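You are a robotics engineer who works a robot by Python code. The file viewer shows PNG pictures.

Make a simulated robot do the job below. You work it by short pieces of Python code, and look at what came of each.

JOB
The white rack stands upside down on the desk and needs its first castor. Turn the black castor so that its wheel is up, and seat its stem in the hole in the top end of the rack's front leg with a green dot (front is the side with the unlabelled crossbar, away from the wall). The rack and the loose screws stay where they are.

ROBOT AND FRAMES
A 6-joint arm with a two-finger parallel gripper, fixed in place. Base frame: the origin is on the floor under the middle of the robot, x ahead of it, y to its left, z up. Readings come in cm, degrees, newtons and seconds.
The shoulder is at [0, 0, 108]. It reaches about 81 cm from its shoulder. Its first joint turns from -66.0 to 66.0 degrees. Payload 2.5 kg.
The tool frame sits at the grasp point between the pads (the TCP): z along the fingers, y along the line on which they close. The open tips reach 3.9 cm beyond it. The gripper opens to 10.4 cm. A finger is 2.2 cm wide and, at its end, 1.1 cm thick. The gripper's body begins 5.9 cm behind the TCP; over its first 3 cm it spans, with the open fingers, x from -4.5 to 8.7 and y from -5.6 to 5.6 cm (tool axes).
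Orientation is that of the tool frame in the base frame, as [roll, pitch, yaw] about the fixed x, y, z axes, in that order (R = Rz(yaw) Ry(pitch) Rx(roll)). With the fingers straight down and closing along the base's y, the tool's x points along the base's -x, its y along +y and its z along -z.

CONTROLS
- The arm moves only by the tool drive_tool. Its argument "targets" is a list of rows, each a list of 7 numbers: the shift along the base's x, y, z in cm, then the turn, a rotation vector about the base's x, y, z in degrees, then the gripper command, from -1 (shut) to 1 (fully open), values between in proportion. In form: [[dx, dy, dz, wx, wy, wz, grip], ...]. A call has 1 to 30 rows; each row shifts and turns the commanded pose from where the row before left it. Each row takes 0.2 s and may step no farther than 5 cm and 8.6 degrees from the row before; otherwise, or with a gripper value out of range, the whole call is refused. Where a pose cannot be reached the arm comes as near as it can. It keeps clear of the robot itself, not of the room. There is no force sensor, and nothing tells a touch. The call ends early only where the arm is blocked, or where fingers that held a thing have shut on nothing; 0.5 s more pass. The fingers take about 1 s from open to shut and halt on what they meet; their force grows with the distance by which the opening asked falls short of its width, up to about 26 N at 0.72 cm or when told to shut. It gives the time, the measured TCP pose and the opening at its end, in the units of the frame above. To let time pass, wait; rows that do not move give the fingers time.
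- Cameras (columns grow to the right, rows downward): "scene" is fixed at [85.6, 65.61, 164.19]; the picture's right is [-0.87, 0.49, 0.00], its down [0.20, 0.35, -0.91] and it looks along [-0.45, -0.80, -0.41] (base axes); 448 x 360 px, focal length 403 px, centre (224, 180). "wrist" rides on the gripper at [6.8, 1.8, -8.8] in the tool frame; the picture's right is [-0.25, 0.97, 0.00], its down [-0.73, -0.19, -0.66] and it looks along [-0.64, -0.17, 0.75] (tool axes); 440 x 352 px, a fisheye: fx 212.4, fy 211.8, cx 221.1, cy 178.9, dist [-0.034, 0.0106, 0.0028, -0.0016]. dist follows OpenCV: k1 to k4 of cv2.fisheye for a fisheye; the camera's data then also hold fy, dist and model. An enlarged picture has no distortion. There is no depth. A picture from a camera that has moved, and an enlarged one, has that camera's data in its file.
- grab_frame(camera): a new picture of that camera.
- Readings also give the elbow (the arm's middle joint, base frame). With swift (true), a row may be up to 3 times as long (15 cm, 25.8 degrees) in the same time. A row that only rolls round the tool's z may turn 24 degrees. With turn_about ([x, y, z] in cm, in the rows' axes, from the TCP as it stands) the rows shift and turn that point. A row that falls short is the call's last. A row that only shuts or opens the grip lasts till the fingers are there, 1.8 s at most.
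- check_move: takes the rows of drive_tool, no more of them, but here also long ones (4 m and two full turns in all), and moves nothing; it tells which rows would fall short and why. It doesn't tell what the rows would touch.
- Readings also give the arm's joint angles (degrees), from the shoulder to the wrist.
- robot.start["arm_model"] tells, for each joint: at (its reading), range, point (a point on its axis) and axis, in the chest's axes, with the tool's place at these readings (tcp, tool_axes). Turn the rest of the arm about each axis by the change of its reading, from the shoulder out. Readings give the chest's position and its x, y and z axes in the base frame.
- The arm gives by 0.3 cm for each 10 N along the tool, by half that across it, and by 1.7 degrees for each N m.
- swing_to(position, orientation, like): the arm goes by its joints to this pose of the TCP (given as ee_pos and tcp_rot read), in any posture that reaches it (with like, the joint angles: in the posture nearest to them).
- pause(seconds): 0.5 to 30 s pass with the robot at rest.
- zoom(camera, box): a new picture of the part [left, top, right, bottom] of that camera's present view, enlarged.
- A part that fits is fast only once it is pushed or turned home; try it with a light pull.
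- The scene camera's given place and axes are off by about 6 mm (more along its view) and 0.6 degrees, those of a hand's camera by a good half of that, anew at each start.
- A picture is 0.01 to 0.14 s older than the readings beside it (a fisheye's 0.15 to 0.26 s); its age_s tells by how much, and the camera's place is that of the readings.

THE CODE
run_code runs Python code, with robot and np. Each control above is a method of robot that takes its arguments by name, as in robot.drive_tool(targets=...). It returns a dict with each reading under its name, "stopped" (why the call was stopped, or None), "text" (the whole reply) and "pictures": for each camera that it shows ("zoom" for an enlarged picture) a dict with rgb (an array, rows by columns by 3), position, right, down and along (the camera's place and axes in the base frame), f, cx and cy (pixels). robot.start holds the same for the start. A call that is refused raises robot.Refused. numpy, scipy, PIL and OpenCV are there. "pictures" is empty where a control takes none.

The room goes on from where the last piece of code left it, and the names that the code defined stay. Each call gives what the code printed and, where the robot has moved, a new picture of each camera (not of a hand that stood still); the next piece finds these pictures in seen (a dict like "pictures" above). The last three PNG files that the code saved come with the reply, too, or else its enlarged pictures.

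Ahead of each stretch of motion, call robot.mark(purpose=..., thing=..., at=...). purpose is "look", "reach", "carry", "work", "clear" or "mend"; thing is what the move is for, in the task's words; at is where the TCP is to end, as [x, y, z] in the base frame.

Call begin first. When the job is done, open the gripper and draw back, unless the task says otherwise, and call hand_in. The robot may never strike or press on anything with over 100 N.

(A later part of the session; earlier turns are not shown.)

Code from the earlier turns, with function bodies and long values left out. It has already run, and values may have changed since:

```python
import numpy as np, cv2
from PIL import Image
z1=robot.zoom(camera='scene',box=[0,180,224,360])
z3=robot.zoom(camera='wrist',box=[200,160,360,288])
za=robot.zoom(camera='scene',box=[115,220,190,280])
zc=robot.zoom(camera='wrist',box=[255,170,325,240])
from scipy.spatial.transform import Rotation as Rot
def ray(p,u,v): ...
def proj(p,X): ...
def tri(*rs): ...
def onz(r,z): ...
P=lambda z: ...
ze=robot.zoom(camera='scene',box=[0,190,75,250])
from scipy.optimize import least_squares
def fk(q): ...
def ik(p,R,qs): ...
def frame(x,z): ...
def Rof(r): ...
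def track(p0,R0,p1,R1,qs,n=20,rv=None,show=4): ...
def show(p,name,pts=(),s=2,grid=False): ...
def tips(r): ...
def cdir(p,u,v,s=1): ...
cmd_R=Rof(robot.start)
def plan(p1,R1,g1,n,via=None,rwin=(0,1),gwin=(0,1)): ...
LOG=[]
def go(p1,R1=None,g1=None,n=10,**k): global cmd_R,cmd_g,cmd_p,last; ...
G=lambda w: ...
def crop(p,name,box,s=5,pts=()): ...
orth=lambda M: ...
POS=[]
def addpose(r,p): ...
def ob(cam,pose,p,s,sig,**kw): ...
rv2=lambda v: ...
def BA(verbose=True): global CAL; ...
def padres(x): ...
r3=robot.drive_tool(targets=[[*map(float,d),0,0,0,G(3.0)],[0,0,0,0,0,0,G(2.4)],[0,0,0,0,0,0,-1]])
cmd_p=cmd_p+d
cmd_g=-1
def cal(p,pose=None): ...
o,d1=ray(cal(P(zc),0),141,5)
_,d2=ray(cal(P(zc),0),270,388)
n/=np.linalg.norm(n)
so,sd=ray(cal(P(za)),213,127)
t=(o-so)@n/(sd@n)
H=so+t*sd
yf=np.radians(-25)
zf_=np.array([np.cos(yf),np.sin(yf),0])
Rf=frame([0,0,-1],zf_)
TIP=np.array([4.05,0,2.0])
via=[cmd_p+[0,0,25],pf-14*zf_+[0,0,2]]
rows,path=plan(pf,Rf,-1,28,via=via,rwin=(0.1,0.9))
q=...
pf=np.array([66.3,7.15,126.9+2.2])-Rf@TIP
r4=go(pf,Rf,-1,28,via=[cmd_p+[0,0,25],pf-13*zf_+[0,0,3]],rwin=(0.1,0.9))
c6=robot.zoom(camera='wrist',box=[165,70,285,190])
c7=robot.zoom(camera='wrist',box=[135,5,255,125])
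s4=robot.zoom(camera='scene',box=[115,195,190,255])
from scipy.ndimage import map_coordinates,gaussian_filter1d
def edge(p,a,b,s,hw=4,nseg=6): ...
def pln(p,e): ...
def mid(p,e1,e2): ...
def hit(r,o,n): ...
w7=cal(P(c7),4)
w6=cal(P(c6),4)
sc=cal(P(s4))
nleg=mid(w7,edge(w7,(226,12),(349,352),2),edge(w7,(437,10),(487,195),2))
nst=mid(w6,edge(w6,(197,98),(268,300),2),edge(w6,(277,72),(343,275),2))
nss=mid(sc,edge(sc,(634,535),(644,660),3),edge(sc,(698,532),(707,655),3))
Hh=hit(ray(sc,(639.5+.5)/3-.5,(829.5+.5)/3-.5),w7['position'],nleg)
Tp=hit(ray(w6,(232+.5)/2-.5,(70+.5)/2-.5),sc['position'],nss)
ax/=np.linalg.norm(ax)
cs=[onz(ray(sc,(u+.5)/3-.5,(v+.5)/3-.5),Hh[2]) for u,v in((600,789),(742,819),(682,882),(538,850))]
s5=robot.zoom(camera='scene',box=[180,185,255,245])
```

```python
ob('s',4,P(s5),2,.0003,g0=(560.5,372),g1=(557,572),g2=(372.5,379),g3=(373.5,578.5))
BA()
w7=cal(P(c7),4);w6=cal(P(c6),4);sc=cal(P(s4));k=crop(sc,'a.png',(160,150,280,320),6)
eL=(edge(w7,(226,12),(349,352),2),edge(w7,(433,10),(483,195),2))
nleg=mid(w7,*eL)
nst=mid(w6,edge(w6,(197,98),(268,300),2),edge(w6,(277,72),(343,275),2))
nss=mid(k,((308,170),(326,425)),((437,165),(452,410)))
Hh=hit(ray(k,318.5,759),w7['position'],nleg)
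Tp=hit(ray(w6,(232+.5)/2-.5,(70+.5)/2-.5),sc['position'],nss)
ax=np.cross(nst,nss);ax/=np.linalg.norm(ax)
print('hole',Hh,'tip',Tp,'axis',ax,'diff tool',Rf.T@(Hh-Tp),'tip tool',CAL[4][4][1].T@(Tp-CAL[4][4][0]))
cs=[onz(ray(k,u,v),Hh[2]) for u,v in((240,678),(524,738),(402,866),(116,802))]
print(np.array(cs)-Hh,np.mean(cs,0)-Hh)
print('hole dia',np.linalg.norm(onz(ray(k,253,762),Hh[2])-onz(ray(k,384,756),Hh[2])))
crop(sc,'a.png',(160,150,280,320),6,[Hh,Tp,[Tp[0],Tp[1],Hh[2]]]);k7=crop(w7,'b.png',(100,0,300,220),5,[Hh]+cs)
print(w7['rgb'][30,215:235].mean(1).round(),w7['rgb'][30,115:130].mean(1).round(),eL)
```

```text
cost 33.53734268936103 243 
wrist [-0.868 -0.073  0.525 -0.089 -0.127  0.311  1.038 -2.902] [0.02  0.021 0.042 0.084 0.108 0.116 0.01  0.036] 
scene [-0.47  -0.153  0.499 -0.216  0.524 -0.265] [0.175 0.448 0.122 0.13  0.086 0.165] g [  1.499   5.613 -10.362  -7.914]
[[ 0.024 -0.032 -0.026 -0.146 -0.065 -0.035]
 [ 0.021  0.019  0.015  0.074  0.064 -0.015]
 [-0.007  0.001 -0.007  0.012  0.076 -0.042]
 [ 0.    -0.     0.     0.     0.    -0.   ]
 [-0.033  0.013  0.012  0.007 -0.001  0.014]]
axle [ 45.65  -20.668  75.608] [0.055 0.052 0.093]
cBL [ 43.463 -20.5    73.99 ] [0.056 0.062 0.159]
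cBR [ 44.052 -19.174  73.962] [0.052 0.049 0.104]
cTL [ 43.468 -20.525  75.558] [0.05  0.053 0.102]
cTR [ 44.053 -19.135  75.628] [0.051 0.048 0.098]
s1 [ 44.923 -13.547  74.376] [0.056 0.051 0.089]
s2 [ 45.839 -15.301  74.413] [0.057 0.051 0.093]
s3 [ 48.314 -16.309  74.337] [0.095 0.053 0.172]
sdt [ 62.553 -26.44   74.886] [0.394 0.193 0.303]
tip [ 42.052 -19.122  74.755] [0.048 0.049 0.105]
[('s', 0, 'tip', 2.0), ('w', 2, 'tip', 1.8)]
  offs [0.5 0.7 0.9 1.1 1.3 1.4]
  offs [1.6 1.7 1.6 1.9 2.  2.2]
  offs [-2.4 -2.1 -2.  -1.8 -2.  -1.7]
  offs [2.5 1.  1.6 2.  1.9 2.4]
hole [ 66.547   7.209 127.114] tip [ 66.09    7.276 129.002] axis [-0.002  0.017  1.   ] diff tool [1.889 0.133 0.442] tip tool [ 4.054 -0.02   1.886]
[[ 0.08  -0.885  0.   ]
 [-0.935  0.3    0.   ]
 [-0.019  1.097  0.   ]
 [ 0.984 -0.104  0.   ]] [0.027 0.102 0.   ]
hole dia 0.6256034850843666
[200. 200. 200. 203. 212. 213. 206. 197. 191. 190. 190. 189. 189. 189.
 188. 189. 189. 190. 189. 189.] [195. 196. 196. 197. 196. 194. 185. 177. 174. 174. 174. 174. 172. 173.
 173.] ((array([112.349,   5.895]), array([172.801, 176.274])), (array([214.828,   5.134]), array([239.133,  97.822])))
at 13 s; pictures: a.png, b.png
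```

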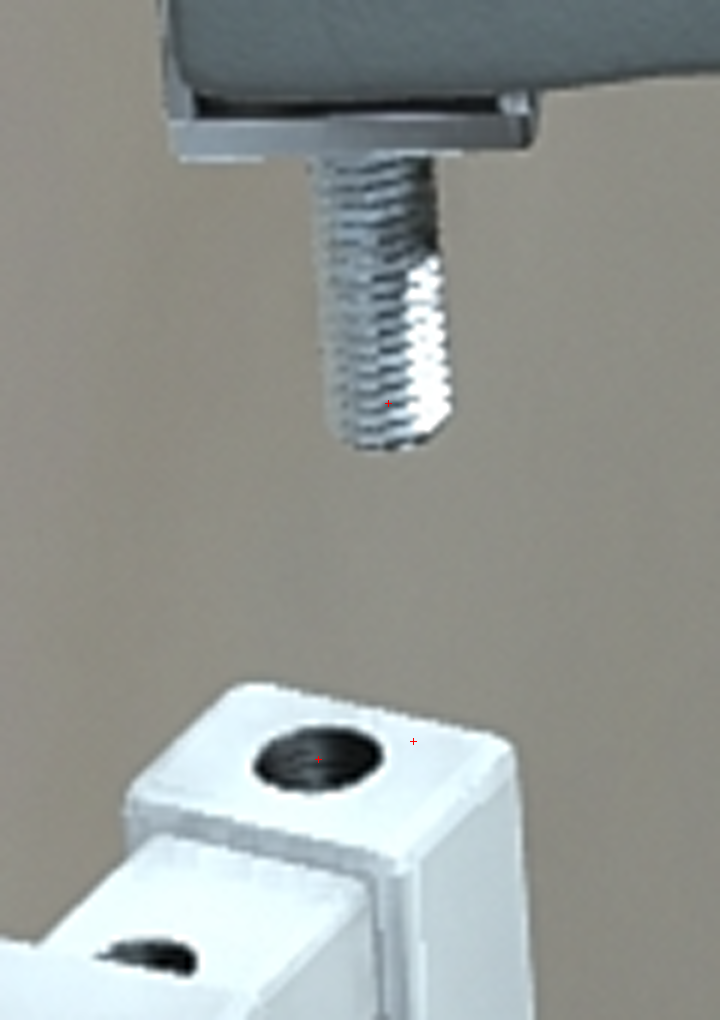

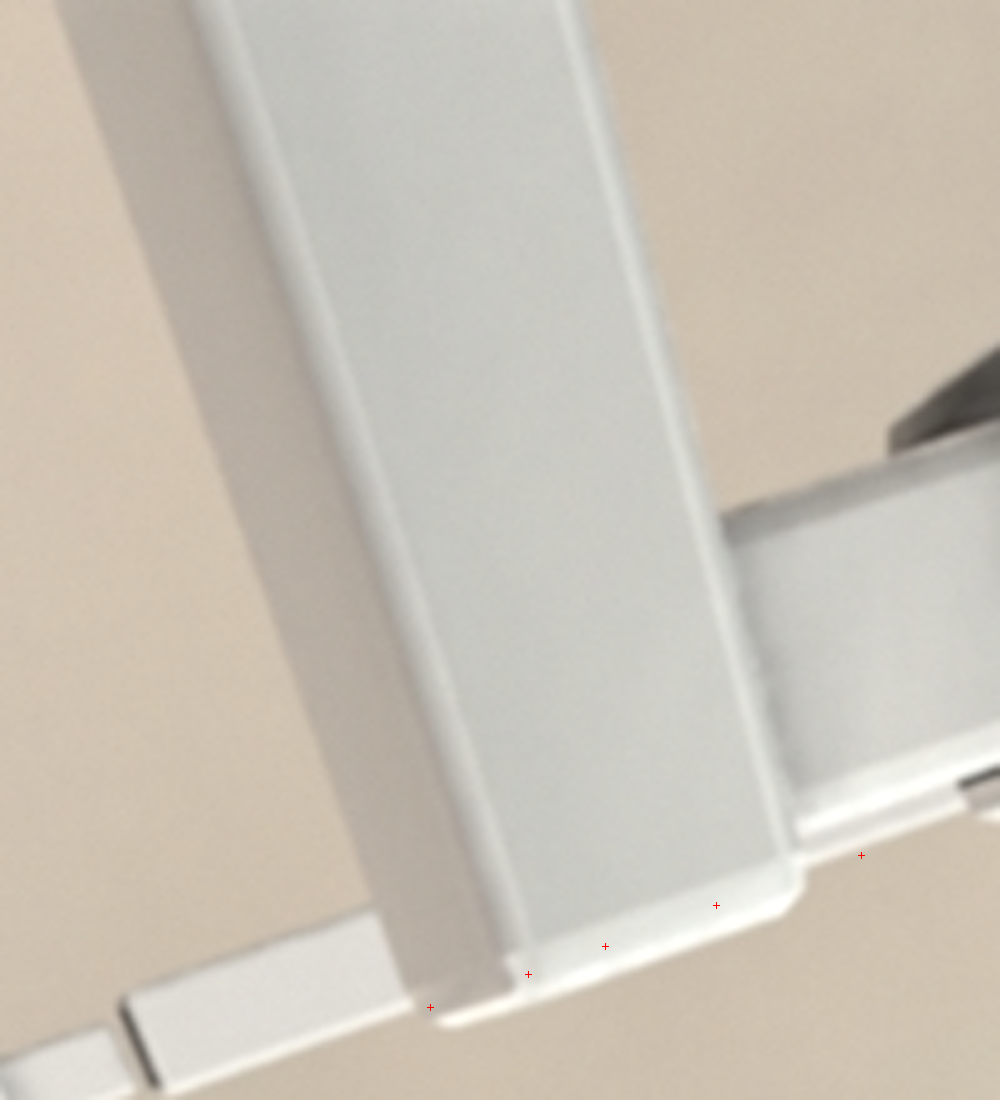

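```python
def chroma(p):
    q=dict(p);im=p['rgb'].astype(float);c=(im[...,0]-im[...,2]);q['rgb']=np.stack([c]*3,-1);return q
e1=edge(w7,(226,12),(349,352),2);e2=edge(chroma(w7),(437,10),(487,195),2)
sa=cal(P(za))
e3=edge(sa,(189,235),(195,300),1);e4=edge(sa,(246,140),(258,310),1)
ya=np.radians(40.3);u1=np.array([np.cos(ya),np.sin(ya),0]);u2=np.array([-u1[1],u1[0],0])
def legfit(pl):
    def f(x):
        c=np.array([x[0],x[1],126]);r=[]
        for o,n in pl:
            r.append(abs((c-o)@n)-((x[2]/2-.12)*(abs(n@u1)+abs(n@u2))+.12))
        return r
    s=least_squares(f,[Hh[0],Hh[1],1.5]);print(s.x,s.fun);return s.x
SPL=[(sa['position'],pln(sa,e3)),(sa['position'],pln(sa,e4))]
Lc=legfit([(w7['position'],pln(w7,e1)),(w7['position'],pln(w7,e2))]+SPL)
o,d=ray(k,318.5,759);print(o+d*(Lc[1]-o[1])/d[1])
```

```text
offs [0.5 0.7 0.9 1.1 1.3 1.4]
  offs [0.5 0.7 0.9 1.1 1.2 1.5]
  offs [0.8 1.1 1.3 1.4 1.5 1.6]
  offs [-0.5 -0.4 -0.3 -0.2 -0.1  0. ]
[66.547  7.201  1.349] [-0.06  -0.059  0.049  0.058]
[ 66.544   7.201 127.108]
at 13 s; pictures: none, as the robot has not moved
```

```python
Hh=np.array([66.545,7.20,127.11])
p5=cmd_p+(Hh-Tp)+[0,0,0.3]
robot.mark(purpose='carry',thing='black castor',at=[float(v) for v in p5])
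r5=go(p5,n=4)
def look(r):
    a=robot.zoom(camera='wrist',box=[155,35,245,125]);b=robot.zoom(camera='scene',box=[115,200,190,260])
    i=addpose(r,P(a));wv=cal(P(a),i);sv=cal(P(b))
    show(wv,'a.png');kk=crop(sv,'b.png',(150,140,280,290),6)
    return wv,sv,kk,i
w8,s8,k8,i8=look(r5)
```

```text
time: 14.3
ee_pos: [64.89, 8.01, 131.4]
tcp_rot: [25.7, 89.9, 0.8]
width: 2.75
joint angles: [-20.1, 36.6, 0.0, 62.2, -113.0, 53.2, 88.5]
elbow: [20.58, 7.56, 132.86]
joints allow a turn about the tool's z of: [80.0, -260.0]
chest position: [0.01, -0.08, 107.94]
chest axes: [[1.0, 0.0, 0.0], [0.0, 1.0, 0.0], [0.0, 0.0, 1.0]]
err [-0.053  0.09  -0.158] [ 0.001 -0.1    0.1  ]
pose 5 [ 64.973   7.957 131.428] [64.89, 8.01, 131.4] [0.021 0.02  0.084]
at 14 s; pictures: scene, wrist, a.png, b.png
```

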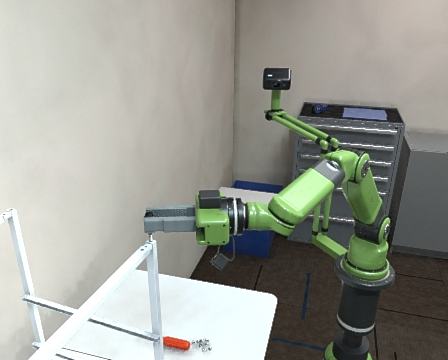

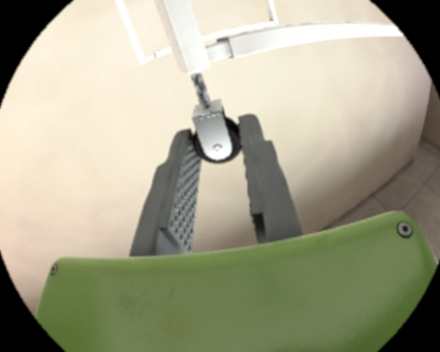

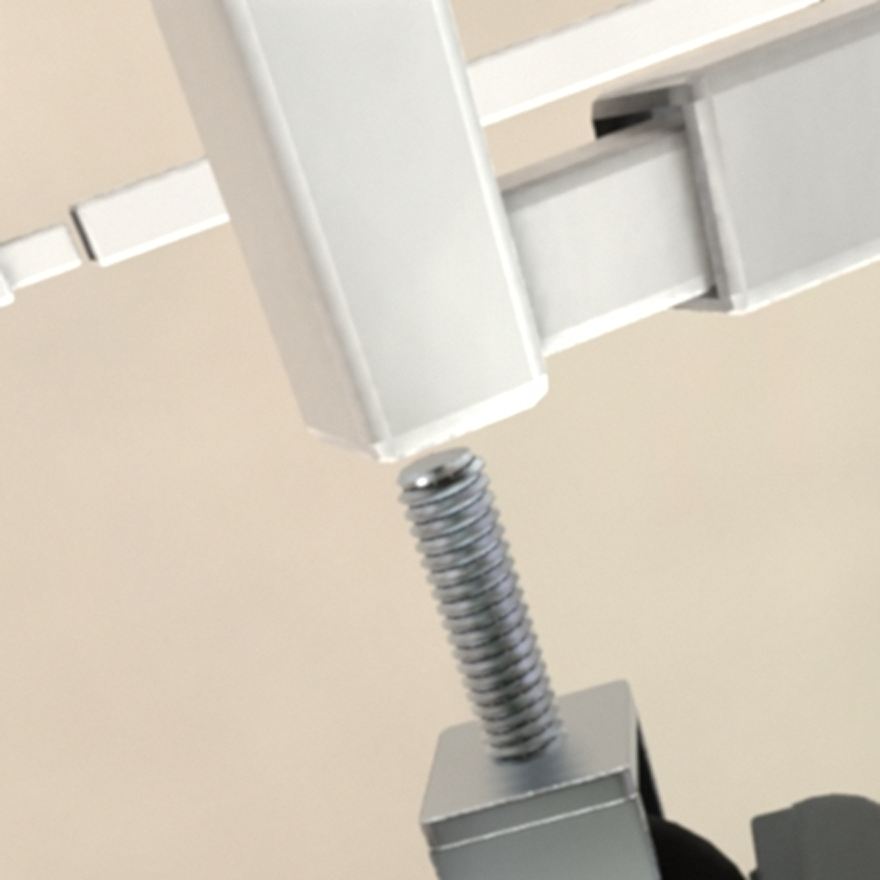

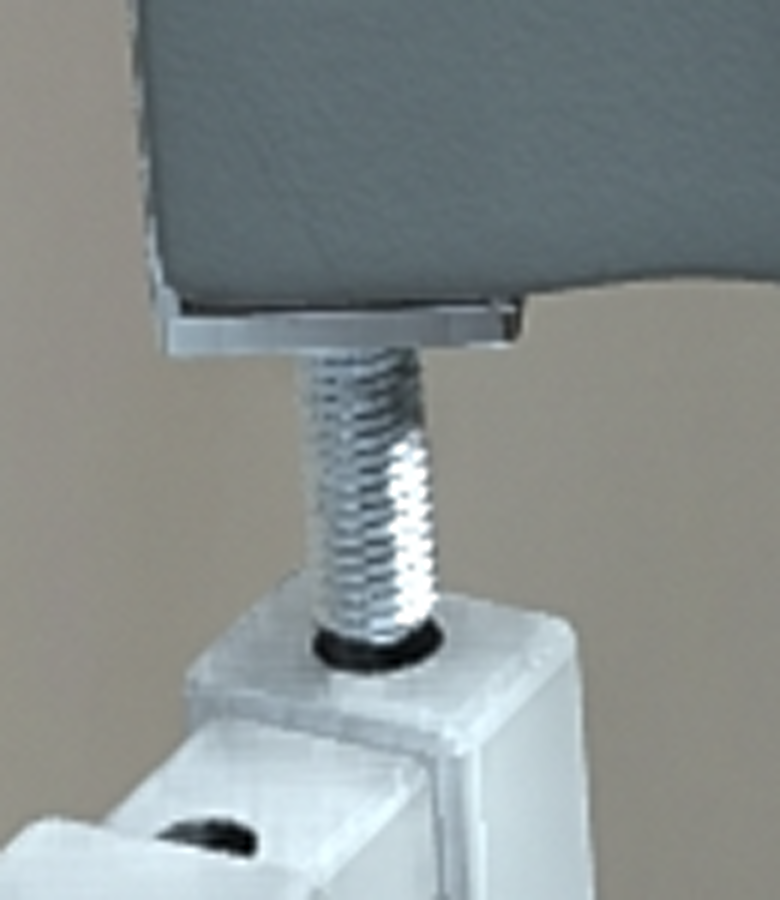

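```python
e1=edge(chroma(w8),(155,12),(298,410),2);e2=edge(chroma(w8),(452,5),(465,55),2,nseg=3)
h=lambda u,v:((u+.5)/2-.5,(v+.5)/2-.5)
nleg=mid(w8,e1,(e2[0],h(548,378)))
nst=mid(w8,(h(399,500),h(478,715)),(h(487,468),h(557,700)))
nss=mid(k8,((293,370),(313,600)),((420,360),(438,595)))
H2=hit(ray(k8,378.5,641),w8['position'],nleg)
T2=hit(ray(w8,*h(437,467)),s8['position'],nss)
print(H2,T2,Rf.T@(H2-T2),'hole off stem planes',(H2-w8['position'])@nst,nst,(H2-s8['position'])@nss,nss)
```

```text
offs [ 0.9  0.9  0.  -0.7 -0.4 -0.6]
  offs [1.3 0.9 1. ]
[ 66.575   7.297 127.163] [ 66.553   7.234 127.329] [ 0.167  0.066 -0.006] hole off stem planes -0.06531406681954871 [-0.569 -0.822  0.014] 0.0029698884831603576 [ 0.953 -0.302 -0.004]
at 14 s; pictures: none, as the robot has not moved
```

```python
p6=cmd_p+0.03*Rf[:,1]+[0,0,-0.8]
robot.mark(purpose='work',thing='black castor stem into the hole of the front leg with the green dot',at=[float(v) for v in p6+[0,0,-1.4]])
r6=go(p6,n=6,via=[cmd_p+0.03*Rf[:,1]])
w9,s9,k9,i9=look(r6)
```

```text
time: 15.9
ee_pos: [64.91, 7.84, 131.19]
tcp_rot: [11.7, 89.2, -13.0]
width: 2.75
joint angles: [-19.9, 36.5, 0.0, 63.8, -115.4, 53.5, 91.2]
elbow: [20.28, 7.17, 132.99]
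joints allow a turn about the tool's z of: [80.0, -260.0]
chest position: [-0.0, -0.08, 107.94]
chest axes: [[1.0, 0.0, 0.0001], [0.0, 1.0, 0.0], [-0.0001, 0.0, 1.0]]
err [-0.045 -0.107  0.432] [-0.182 -0.779  0.3  ]
pose 6 [ 64.745   7.88  130.877] [64.91, 7.84, 131.19] [-0.023  0.073 -0.147]
at 16 s; pictures: scene, wrist, a.png, b.png
```

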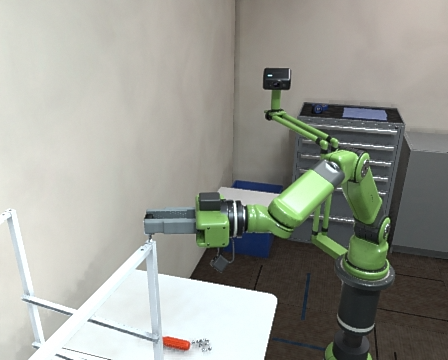

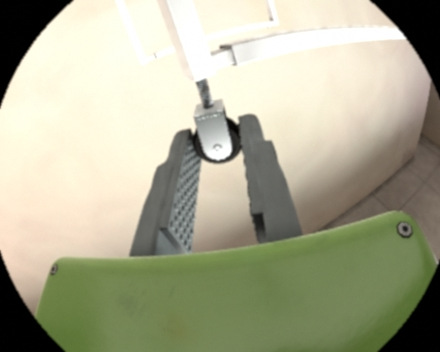

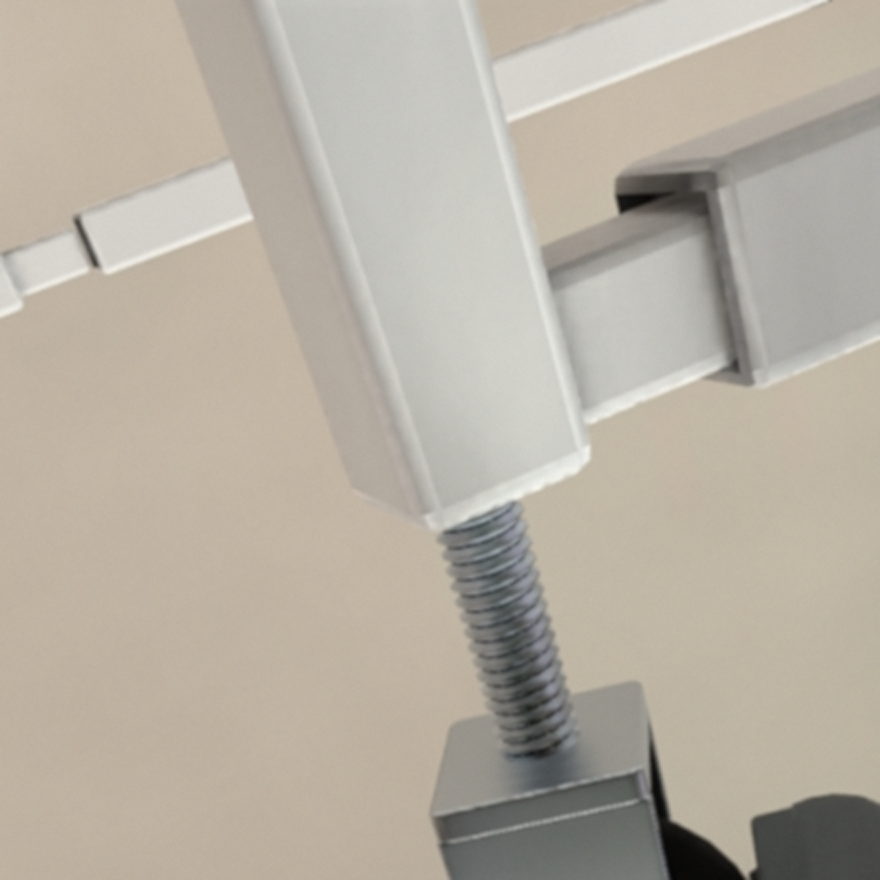

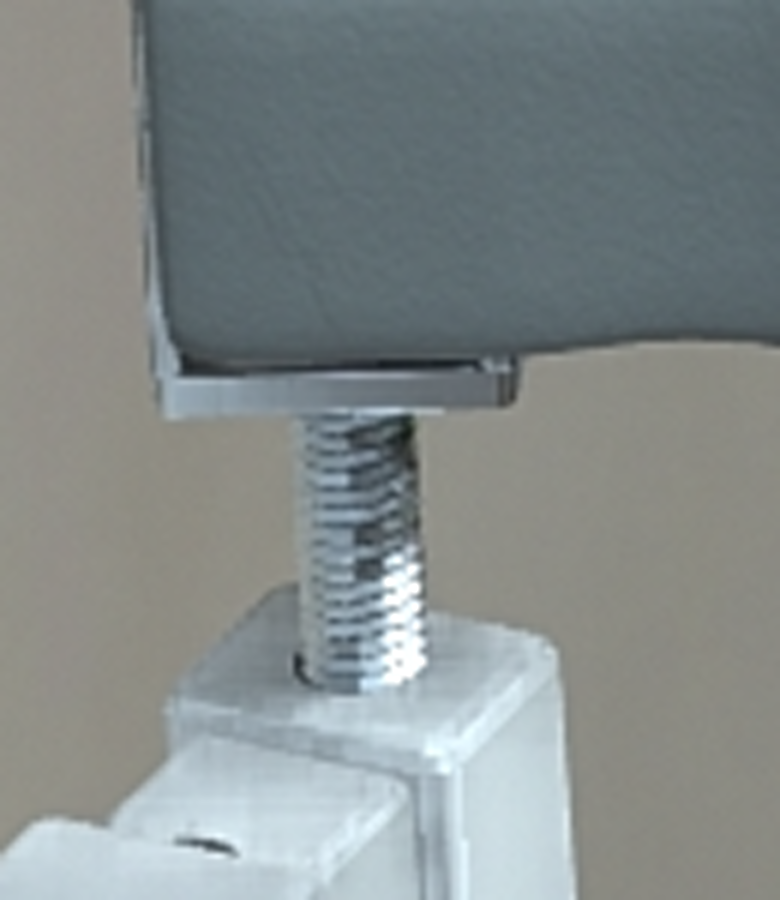

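```python
def zavg(cam,box,n=4):
    zs=[P(robot.zoom(camera=cam,box=box)) for _ in range(n)];q=dict(zs[0]);q['rgb']=np.mean([z['rgb'] for z in zs],0).round().astype(np.uint8);return q
wa=cal(zavg('wrist',[175,55,230,110]),i9);sb=cal(zavg('scene',[137,227,167,251]))
print(wa['f'],sb['f'])
show(wa,'a.png');show(sb,'b.png')
c9=robot.zoom(camera='wrist',box=[165,70,285,190]);show(P(c9),'c.png')
```

```text
1267.2 6021.4
at 16 s; pictures: a.png, b.png, c.png
```

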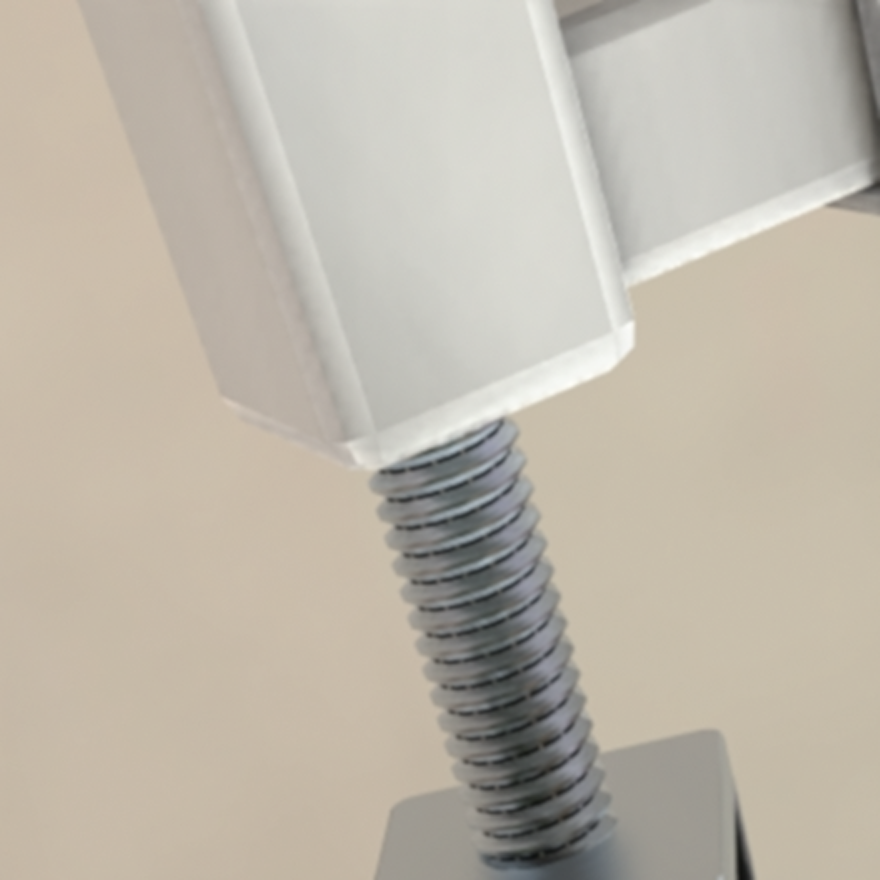

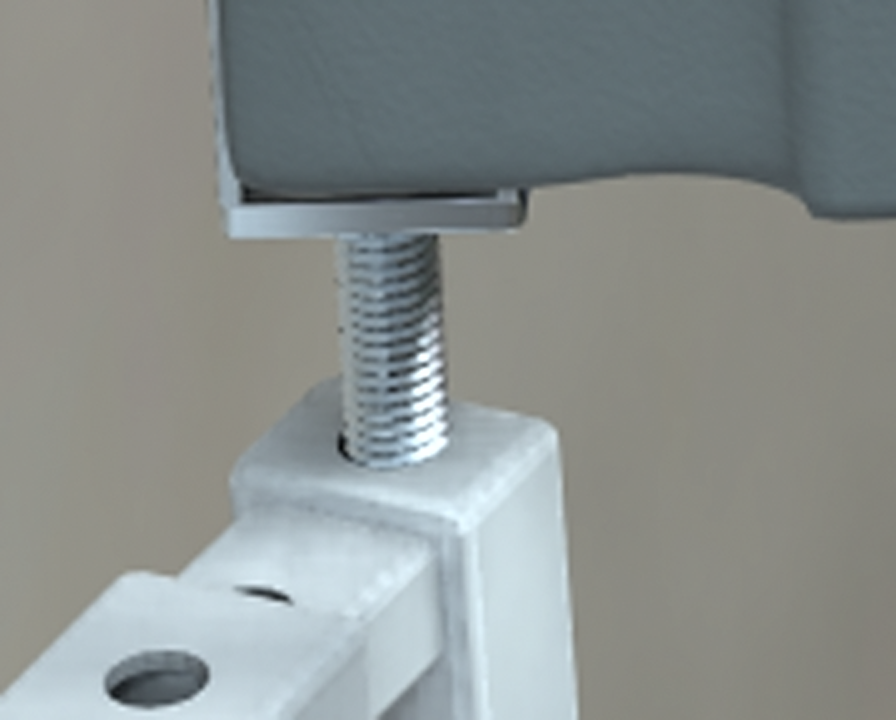

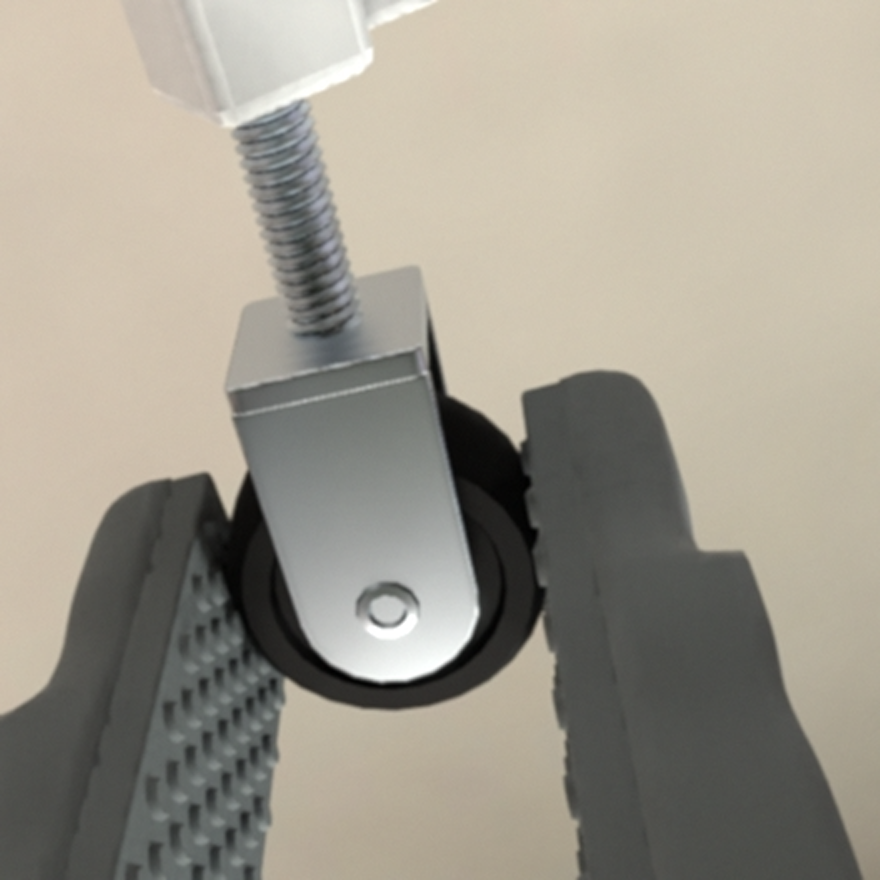

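```python
a=P(c6)['rgb'].astype(float).mean(2);b=P(c9)['rgb'].astype(float).mean(2)
def rim(im):
    out=[]
    for th in np.radians(np.arange(20,135,1.)):
        rr=np.arange(60,95,.05);v=map_coordinates(im,[283+rr*np.sin(th)*0.89,194+rr*np.cos(th)],order=3)
        v=gaussian_filter1d(v,10);t=(v[:300].min()+v[-100:].mean())/2;i=np.where(v<t)[0].max();out.append(rr[i])
    return np.array(out)
ra,rb=rim(a),rim(b)
x=np.arange(25,100)
for r in (ra,rb): print((r[x]-np.polyval(np.polyfit(x,r[x],4),x)).round(2))
e1=edge(chroma(wa),(82,12),(215,380),2)
nleg=mid(wa,e1,(h(555,5),h(634,322)))
nst=mid(wa,(h(368,484),h(468,824)),(h(519,432),h(612,800)))
nss=mid(sb,(h(334,245),h(344,435)),(h(440,245),h(450,435)))
print(nleg,nst,nss)
H3=hit(ray(sb,*h(392.5,442)),wa['position'],nleg);print(H3,H3-H2,(H3-wa['position'])@nst,(H3-sb['position'])@nss)
ax=np.cross(nst,nss);ax/=np.linalg.norm(ax);print(ax,Rf.T@ax)
# base centre from the base's diagonals
def basec(p,c):
    n1=pln(p,(h(*c[0]),h(*c[2])));n2=pln(p,(h(*c[1]),h(*c[3])));d=np.cross(n1,n2);d/=np.linalg.norm(d);return p['position'],d*np.sign(d@p['along'])
B3=hit(basec(w9,[(453,723),(640,680),(649,768),(430,815)]),sb['position'],nss);print('base',B3,B3-H3)
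B2=hit(basec(w8,[(441,730),(628,679),(636,766),(420,822)]),s8['position'],mid(k8,((293,370),(313,600)),((420,360),(438,595))));print(B2,B2-H2,B2-T2)
for r in (r4,r5,r6):
    p,R=fk(r['joint angles']);print(p,Rf.T@np.degrees(Rot.from_matrix(R@Rf.T).as_rotvec()),Rf.T@np.degrees(Rot.from_matrix(Rof(r)@Rf.T).as_rotvec()))
zz=robot.zoom(camera='scene',box=[0,180,224,360]);ze2=robot.zoom(camera='scene',box=[0,190,75,250])
Image.fromarray(np.hstack([P(ze)['rgb'],P(ze2)['rgb']])).save('a.png');Image.fromarray(np.hstack([P(z1)['rgb'],P(zz)['rgb']])).save('b.png')
```

```text
[-0.08 -0.07 -0.04  0.03  0.01  0.05  0.18  0.22  0.12  0.01 -0.04 -0.04
 -0.14 -0.14 -0.23 -0.17 -0.06  0.05  0.16  0.17  0.08 -0.01 -0.04 -0.08
 -0.06 -0.1  -0.03 -0.02  0.05  0.06  0.17  0.19  0.1   0.02 -0.02 -0.16
 -0.15 -0.09 -0.08 -0.07 -0.06  0.1   0.21  0.21  0.12  0.08 -0.02 -0.07
 -0.11 -0.16 -0.21 -0.11  0.04  0.14  0.24  0.14 -0.01 -0.02 -0.07 -0.17
 -0.12 -0.18 -0.13 -0.08  0.01  0.11  0.26  0.21  0.16  0.01  0.01 -0.09
 -0.13 -0.08  0.03]
[-0.06 -0.09 -0.06  0.02  0.    0.09  0.18  0.22  0.12  0.01  0.01 -0.04
 -0.18 -0.18 -0.22 -0.11 -0.05  0.06  0.17  0.13  0.09  0.06 -0.03 -0.12
 -0.1  -0.09 -0.07 -0.01  0.01  0.07  0.13  0.2   0.11  0.02 -0.06 -0.15
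 -0.14 -0.08 -0.07 -0.11 -0.05  0.1   0.21  0.22  0.12  0.08  0.03 -0.07
 -0.07 -0.11 -0.16 -0.11 -0.01  0.13  0.28  0.13 -0.02 -0.03 -0.13 -0.18
 -0.14 -0.19 -0.14 -0.1   0.05  0.15  0.19  0.24  0.14  0.04 -0.01 -0.11
 -0.1  -0.05  0.01]
  offs [0.5 0.5 0.6 0.6 0.2 0.2]
[-0.549 -0.836 -0.004] [-0.546 -0.837 -0.041] [ 0.949 -0.315  0.021]
[ 66.65    7.238 127.03 ] [ 0.074 -0.059 -0.133] -0.039810565594389315 0.027922103563315252
[-0.032 -0.028  0.999] [-0.999 -0.039 -0.017]
base [ 66.56    7.175 128.808] [-0.09  -0.062  1.778]
[ 66.566   7.252 129.151] [-0.01  -0.045  1.988] [0.013 0.018 1.821]
[ 64.49    8.026 132.956] [-0.21  -0.108  0.026] [-0.2   -0.091  0.041]
[ 64.921   7.997 131.411] [-0.188 -0.153  0.036] [-0.1   -0.09   0.043]
[ 64.887   7.793 130.96 ] [-0.149 -0.757  0.153] [-0.3   -0.783  0.164]
at 16 s; pictures: a.png, b.png
```

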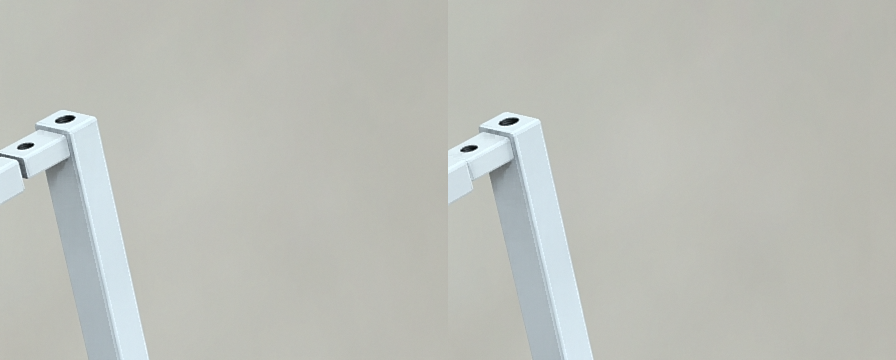

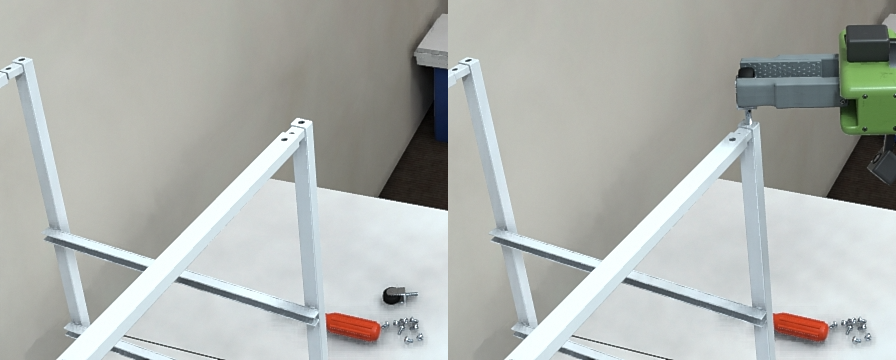

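```python
def shift(pa,pb,box,init=(0,0)):
    l,t,r,b=box;A=pa['rgb'].astype(np.float32).mean(2);B=pb['rgb'].astype(np.float32).mean(2)
    W=np.array([[1,0,l+init[0]],[0,1,t+init[1]]],np.float32)
    c,W=cv2.findTransformECC(A[t:b,l:r],B,W,cv2.MOTION_TRANSLATION,(3,200,1e-6),None,3)
    return np.array([W[0,2]-l,W[1,2]-t]),round(c,3)
print('finger pad',shift(s8,s9,(260,35,420,80),(0,12)))
print('wheel',shift(s8,s9,(170,55,235,95),(0,10)))
print('crossbar',shift(s8,s9,(140,285,180,310)))
print('leg',shift(s8,s9,(228,236,255,275),(-3,3)))
print('w front bar',shift(w8,w9,(355,35,400,160),(11,37)))
print('w rear bar',shift(w8,w9,(34,85,80,135),(2,4)))
print('w leg',shift(w8,w9,(145,195,195,232),(24,32)))
Image.fromarray(np.hstack([s8['rgb'],s9['rgb']])).resize((1792,720),Image.BICUBIC).save('a.png')
print([l[2]['pictures'].keys() for l in LOG])
```

```text
finger pad (array([ 0.644, 11.281], dtype=float32), 0.99)
wheel (array([ 1.266, 10.146], dtype=float32), 0.998)
crossbar (array([ 0.28 , -0.378], dtype=float32), 0.974)
leg (array([-2.689,  3.371], dtype=float32), 0.984)
w front bar (array([10.912, 37.671], dtype=float32), 0.952)
w rear bar (array([1.915, 3.898], dtype=float32), 0.984)
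w leg (array([24.585, 34.487], dtype=float32), 0.939)
[dict_keys([]), dict_keys([]), dict_keys([]), dict_keys([]), dict_keys([])]
at 16 s; pictures: a.png
```

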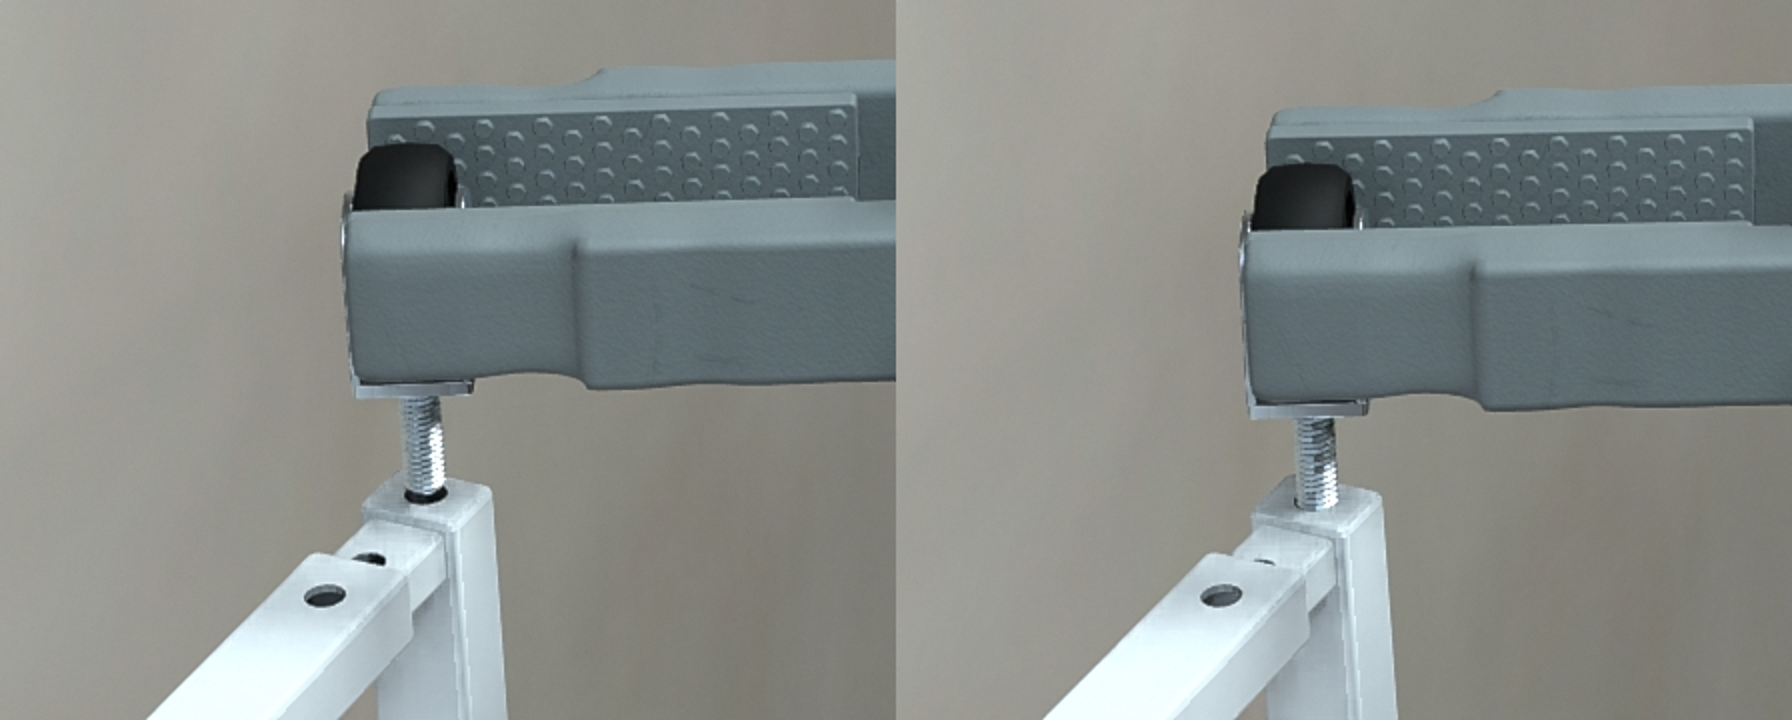

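```python
pA,RA=POS[i8];C,A=CAL[0],CAL[1]
def wcam(base,p,R):
    q=dict(base);q['position']=p+R@C;q['right'],q['down'],q['along']=(R@A).T;return q
def at(p,uv,X):
    o,d=ray(p,*uv);return o+d*((X-o)@d)
Xpad=RA.T@(at(s8,(340,57),pA+RA@[-.5,-1.4,-2])-pA);Xwh=RA.T@(at(s8,(202,75),pA+RA@[-1,-.7,1.9])-pA)
Xfb=at(w8,(365,100),H2+1.9*u1+.8*u2);Xrb=at(w8,(45,112),H2-31.5*u2+2*u1);Xls=at(s8,(240,255),H2+.8*u2);Xlw=at(w8,(165,215),H2-.6*u1-.3*u2)
def f(x):
    p=pA+RA@x[:3];R=RA@rv2(x[3:6]);L=RA@x[6:9];wn=wcam(w9,p,R)
    r=[proj(s9,p+R@Xpad)-proj(s8,pA+RA@Xpad)-[.644,11.281],proj(s9,p+R@Xwh)-proj(s8,pA+RA@Xwh)-[1.266,10.146],
       proj(s9,Xls+L)-proj(s8,Xls)-[-2.689,3.371],proj(wn,Xfb)-proj(w8,Xfb)-[10.912,37.671],proj(wn,Xrb)-proj(w8,Xrb)-[1.915,3.898],proj(wn,Xlw+L)-proj(w8,Xlw)-[24.585,34.487]]
    return np.r_[np.concatenate(r)/np.repeat([.3,.3,.3,.7,.4,1],2),(x[3:6]-[-.05,-.65,.12])/.1]
s=least_squares(f,np.zeros(9));print('tool shift',s.x[:3],'rot',s.x[3:6],'leg',s.x[6:9],s.fun.round(1))
```

```text
tool shift [ 0.398 -0.066  0.011] rot [-0.031 -0.548  0.262] leg [-0.013  0.14   0.058] [-0.1  2.  -0.8  2.1  0.9 -3.6  0.  -0.4 -0.3 -0.1  1.6 -4.7  0.2  1.
  1.4]
at 16 s; pictures: none, as the robot has not moved
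```

```python
TIP=np.array([4.05,0,1.89])
def goabout(d,rv,n,g=None):
    global cmd_p,cmd_R,cmd_g,last
    d=np.array(d,float);rv=np.array(rv,float);off=cmd_R@TIP;g=cmd_g if g is None else g
    t=np.linspace(0,1,n+1);ds=np.diff(t*t*(3-2*t))
    rows=[[float(v) for v in np.r_[d*s,rv*s,g]] for s in ds]
    last=robot.drive_tool(targets=rows,turn_about=[float(v) for v in off])
    R=rv2(rv)@cmd_R;cmd_p=cmd_p+off+d-R@TIP;cmd_R=R;cmd_g=g;LOG.append((cmd_p,cmd_R,last))
    print(last['stopped'],last['time'],last['ee_pos'],last['width'],last['joint angles'])
    print('err tool',cmd_R.T@(np.array(last['ee_pos'])-cmd_p),cmd_R.T@(fk(last['joint angles'])[0]-cmd_p),cmd_R.T@np.degrees(Rot.from_matrix(Rof(last)@cmd_R.T).as_rotvec()))
    return last
robot.mark(purpose='work',thing='black castor stem into the hole of the front leg with the green dot',at=[float(v) for v in cmd_p+[0.3,0.3,0.2]])
r7=goabout(Rf@[-0.2,0.07,0.11],[0,0,-8],8)
w10,s10,k10,i10=look(r7)
```

```text
None 17.8 [65.08, 8.14, 131.06] 2.75 [-22.2, 42.6, 0.0, 52.1, -111.3, 64.9, 78.4]
err tool [-0.102 -0.118 -0.081] [-0.035 -0.178  0.054] [-0.1   -0.295  0.054]
pose 7 [ 65.179   8.088 130.874] [65.08, 8.14, 131.06] [-0.072  0.062 -0.006]
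at 18 s; pictures: scene, wrist, a.png, b.png
```

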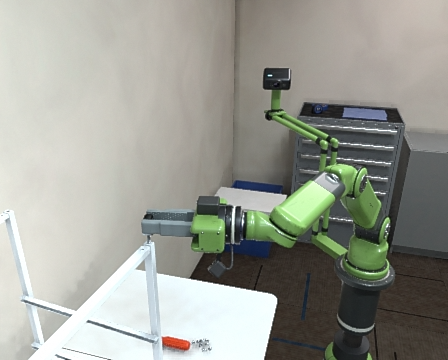

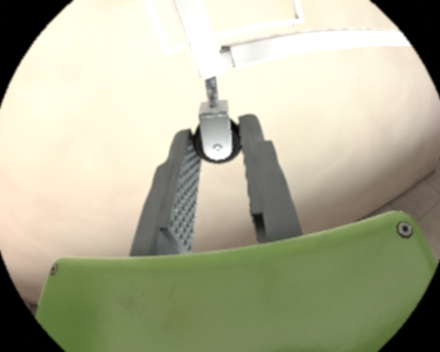

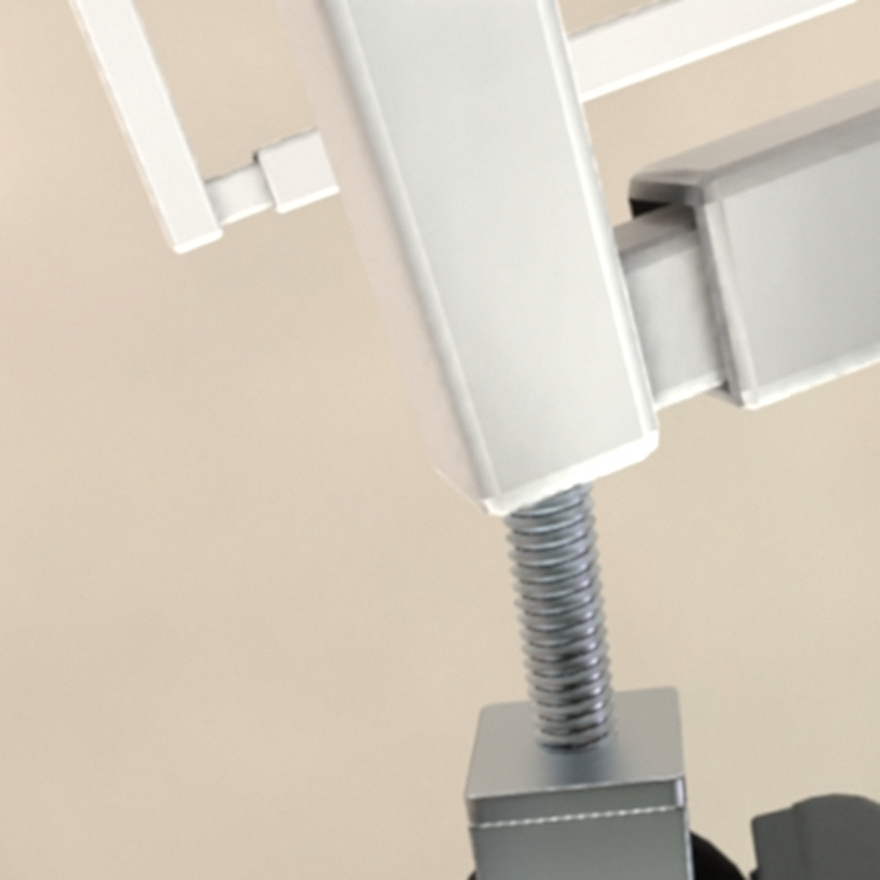

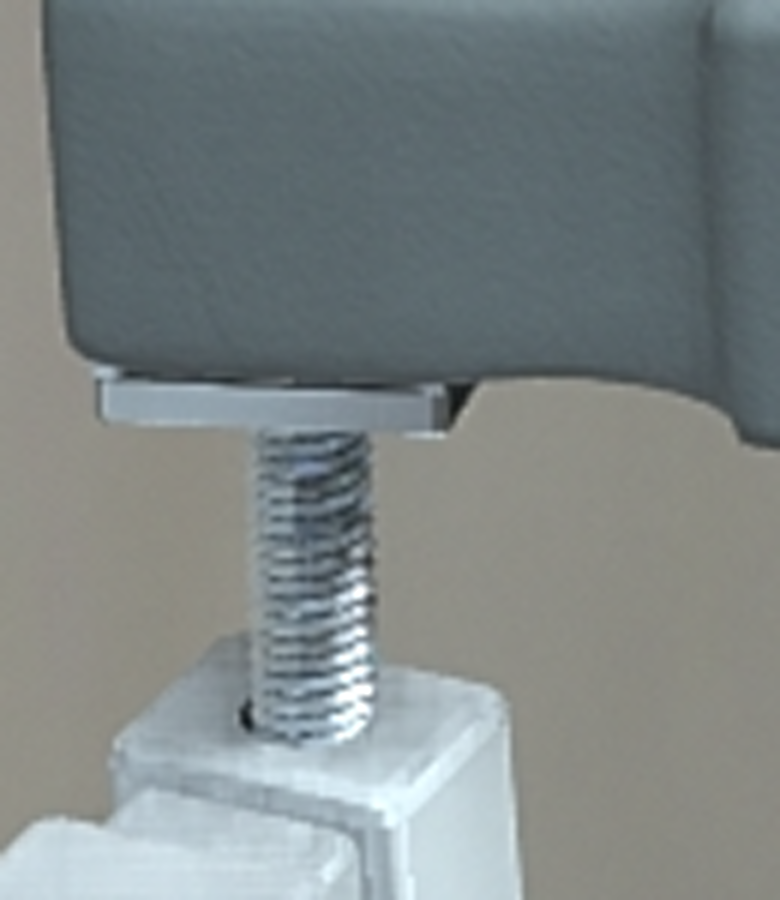

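```python
sb2=cal(zavg('scene',[137,227,167,251]));wa2=cal(zavg('wrist',[185,55,240,110]),i10)
Image.fromarray(np.hstack([sb['rgb'][100:330,90:320],sb2['rgb'][110:340,70:300]])).resize((1840,920),Image.BICUBIC).save('a.png')
show(wa2,'b.png')
def enh(im): return (255*np.clip(im/140.,0,1)**0.6).astype(np.uint8)
t=[cv2.resize(enh(x),None,fx=14,fy=14,interpolation=cv2.INTER_CUBIC) for x in (P(za)['rgb'][113:141,196:230],P(s4)['rgb'][262:290,196:230],P(ze)['rgb'][105:133,48:82])]
Image.fromarray(np.hstack(t)).save('c.png')
```

```text
at 18 s; pictures: a.png, b.png, c.png
```

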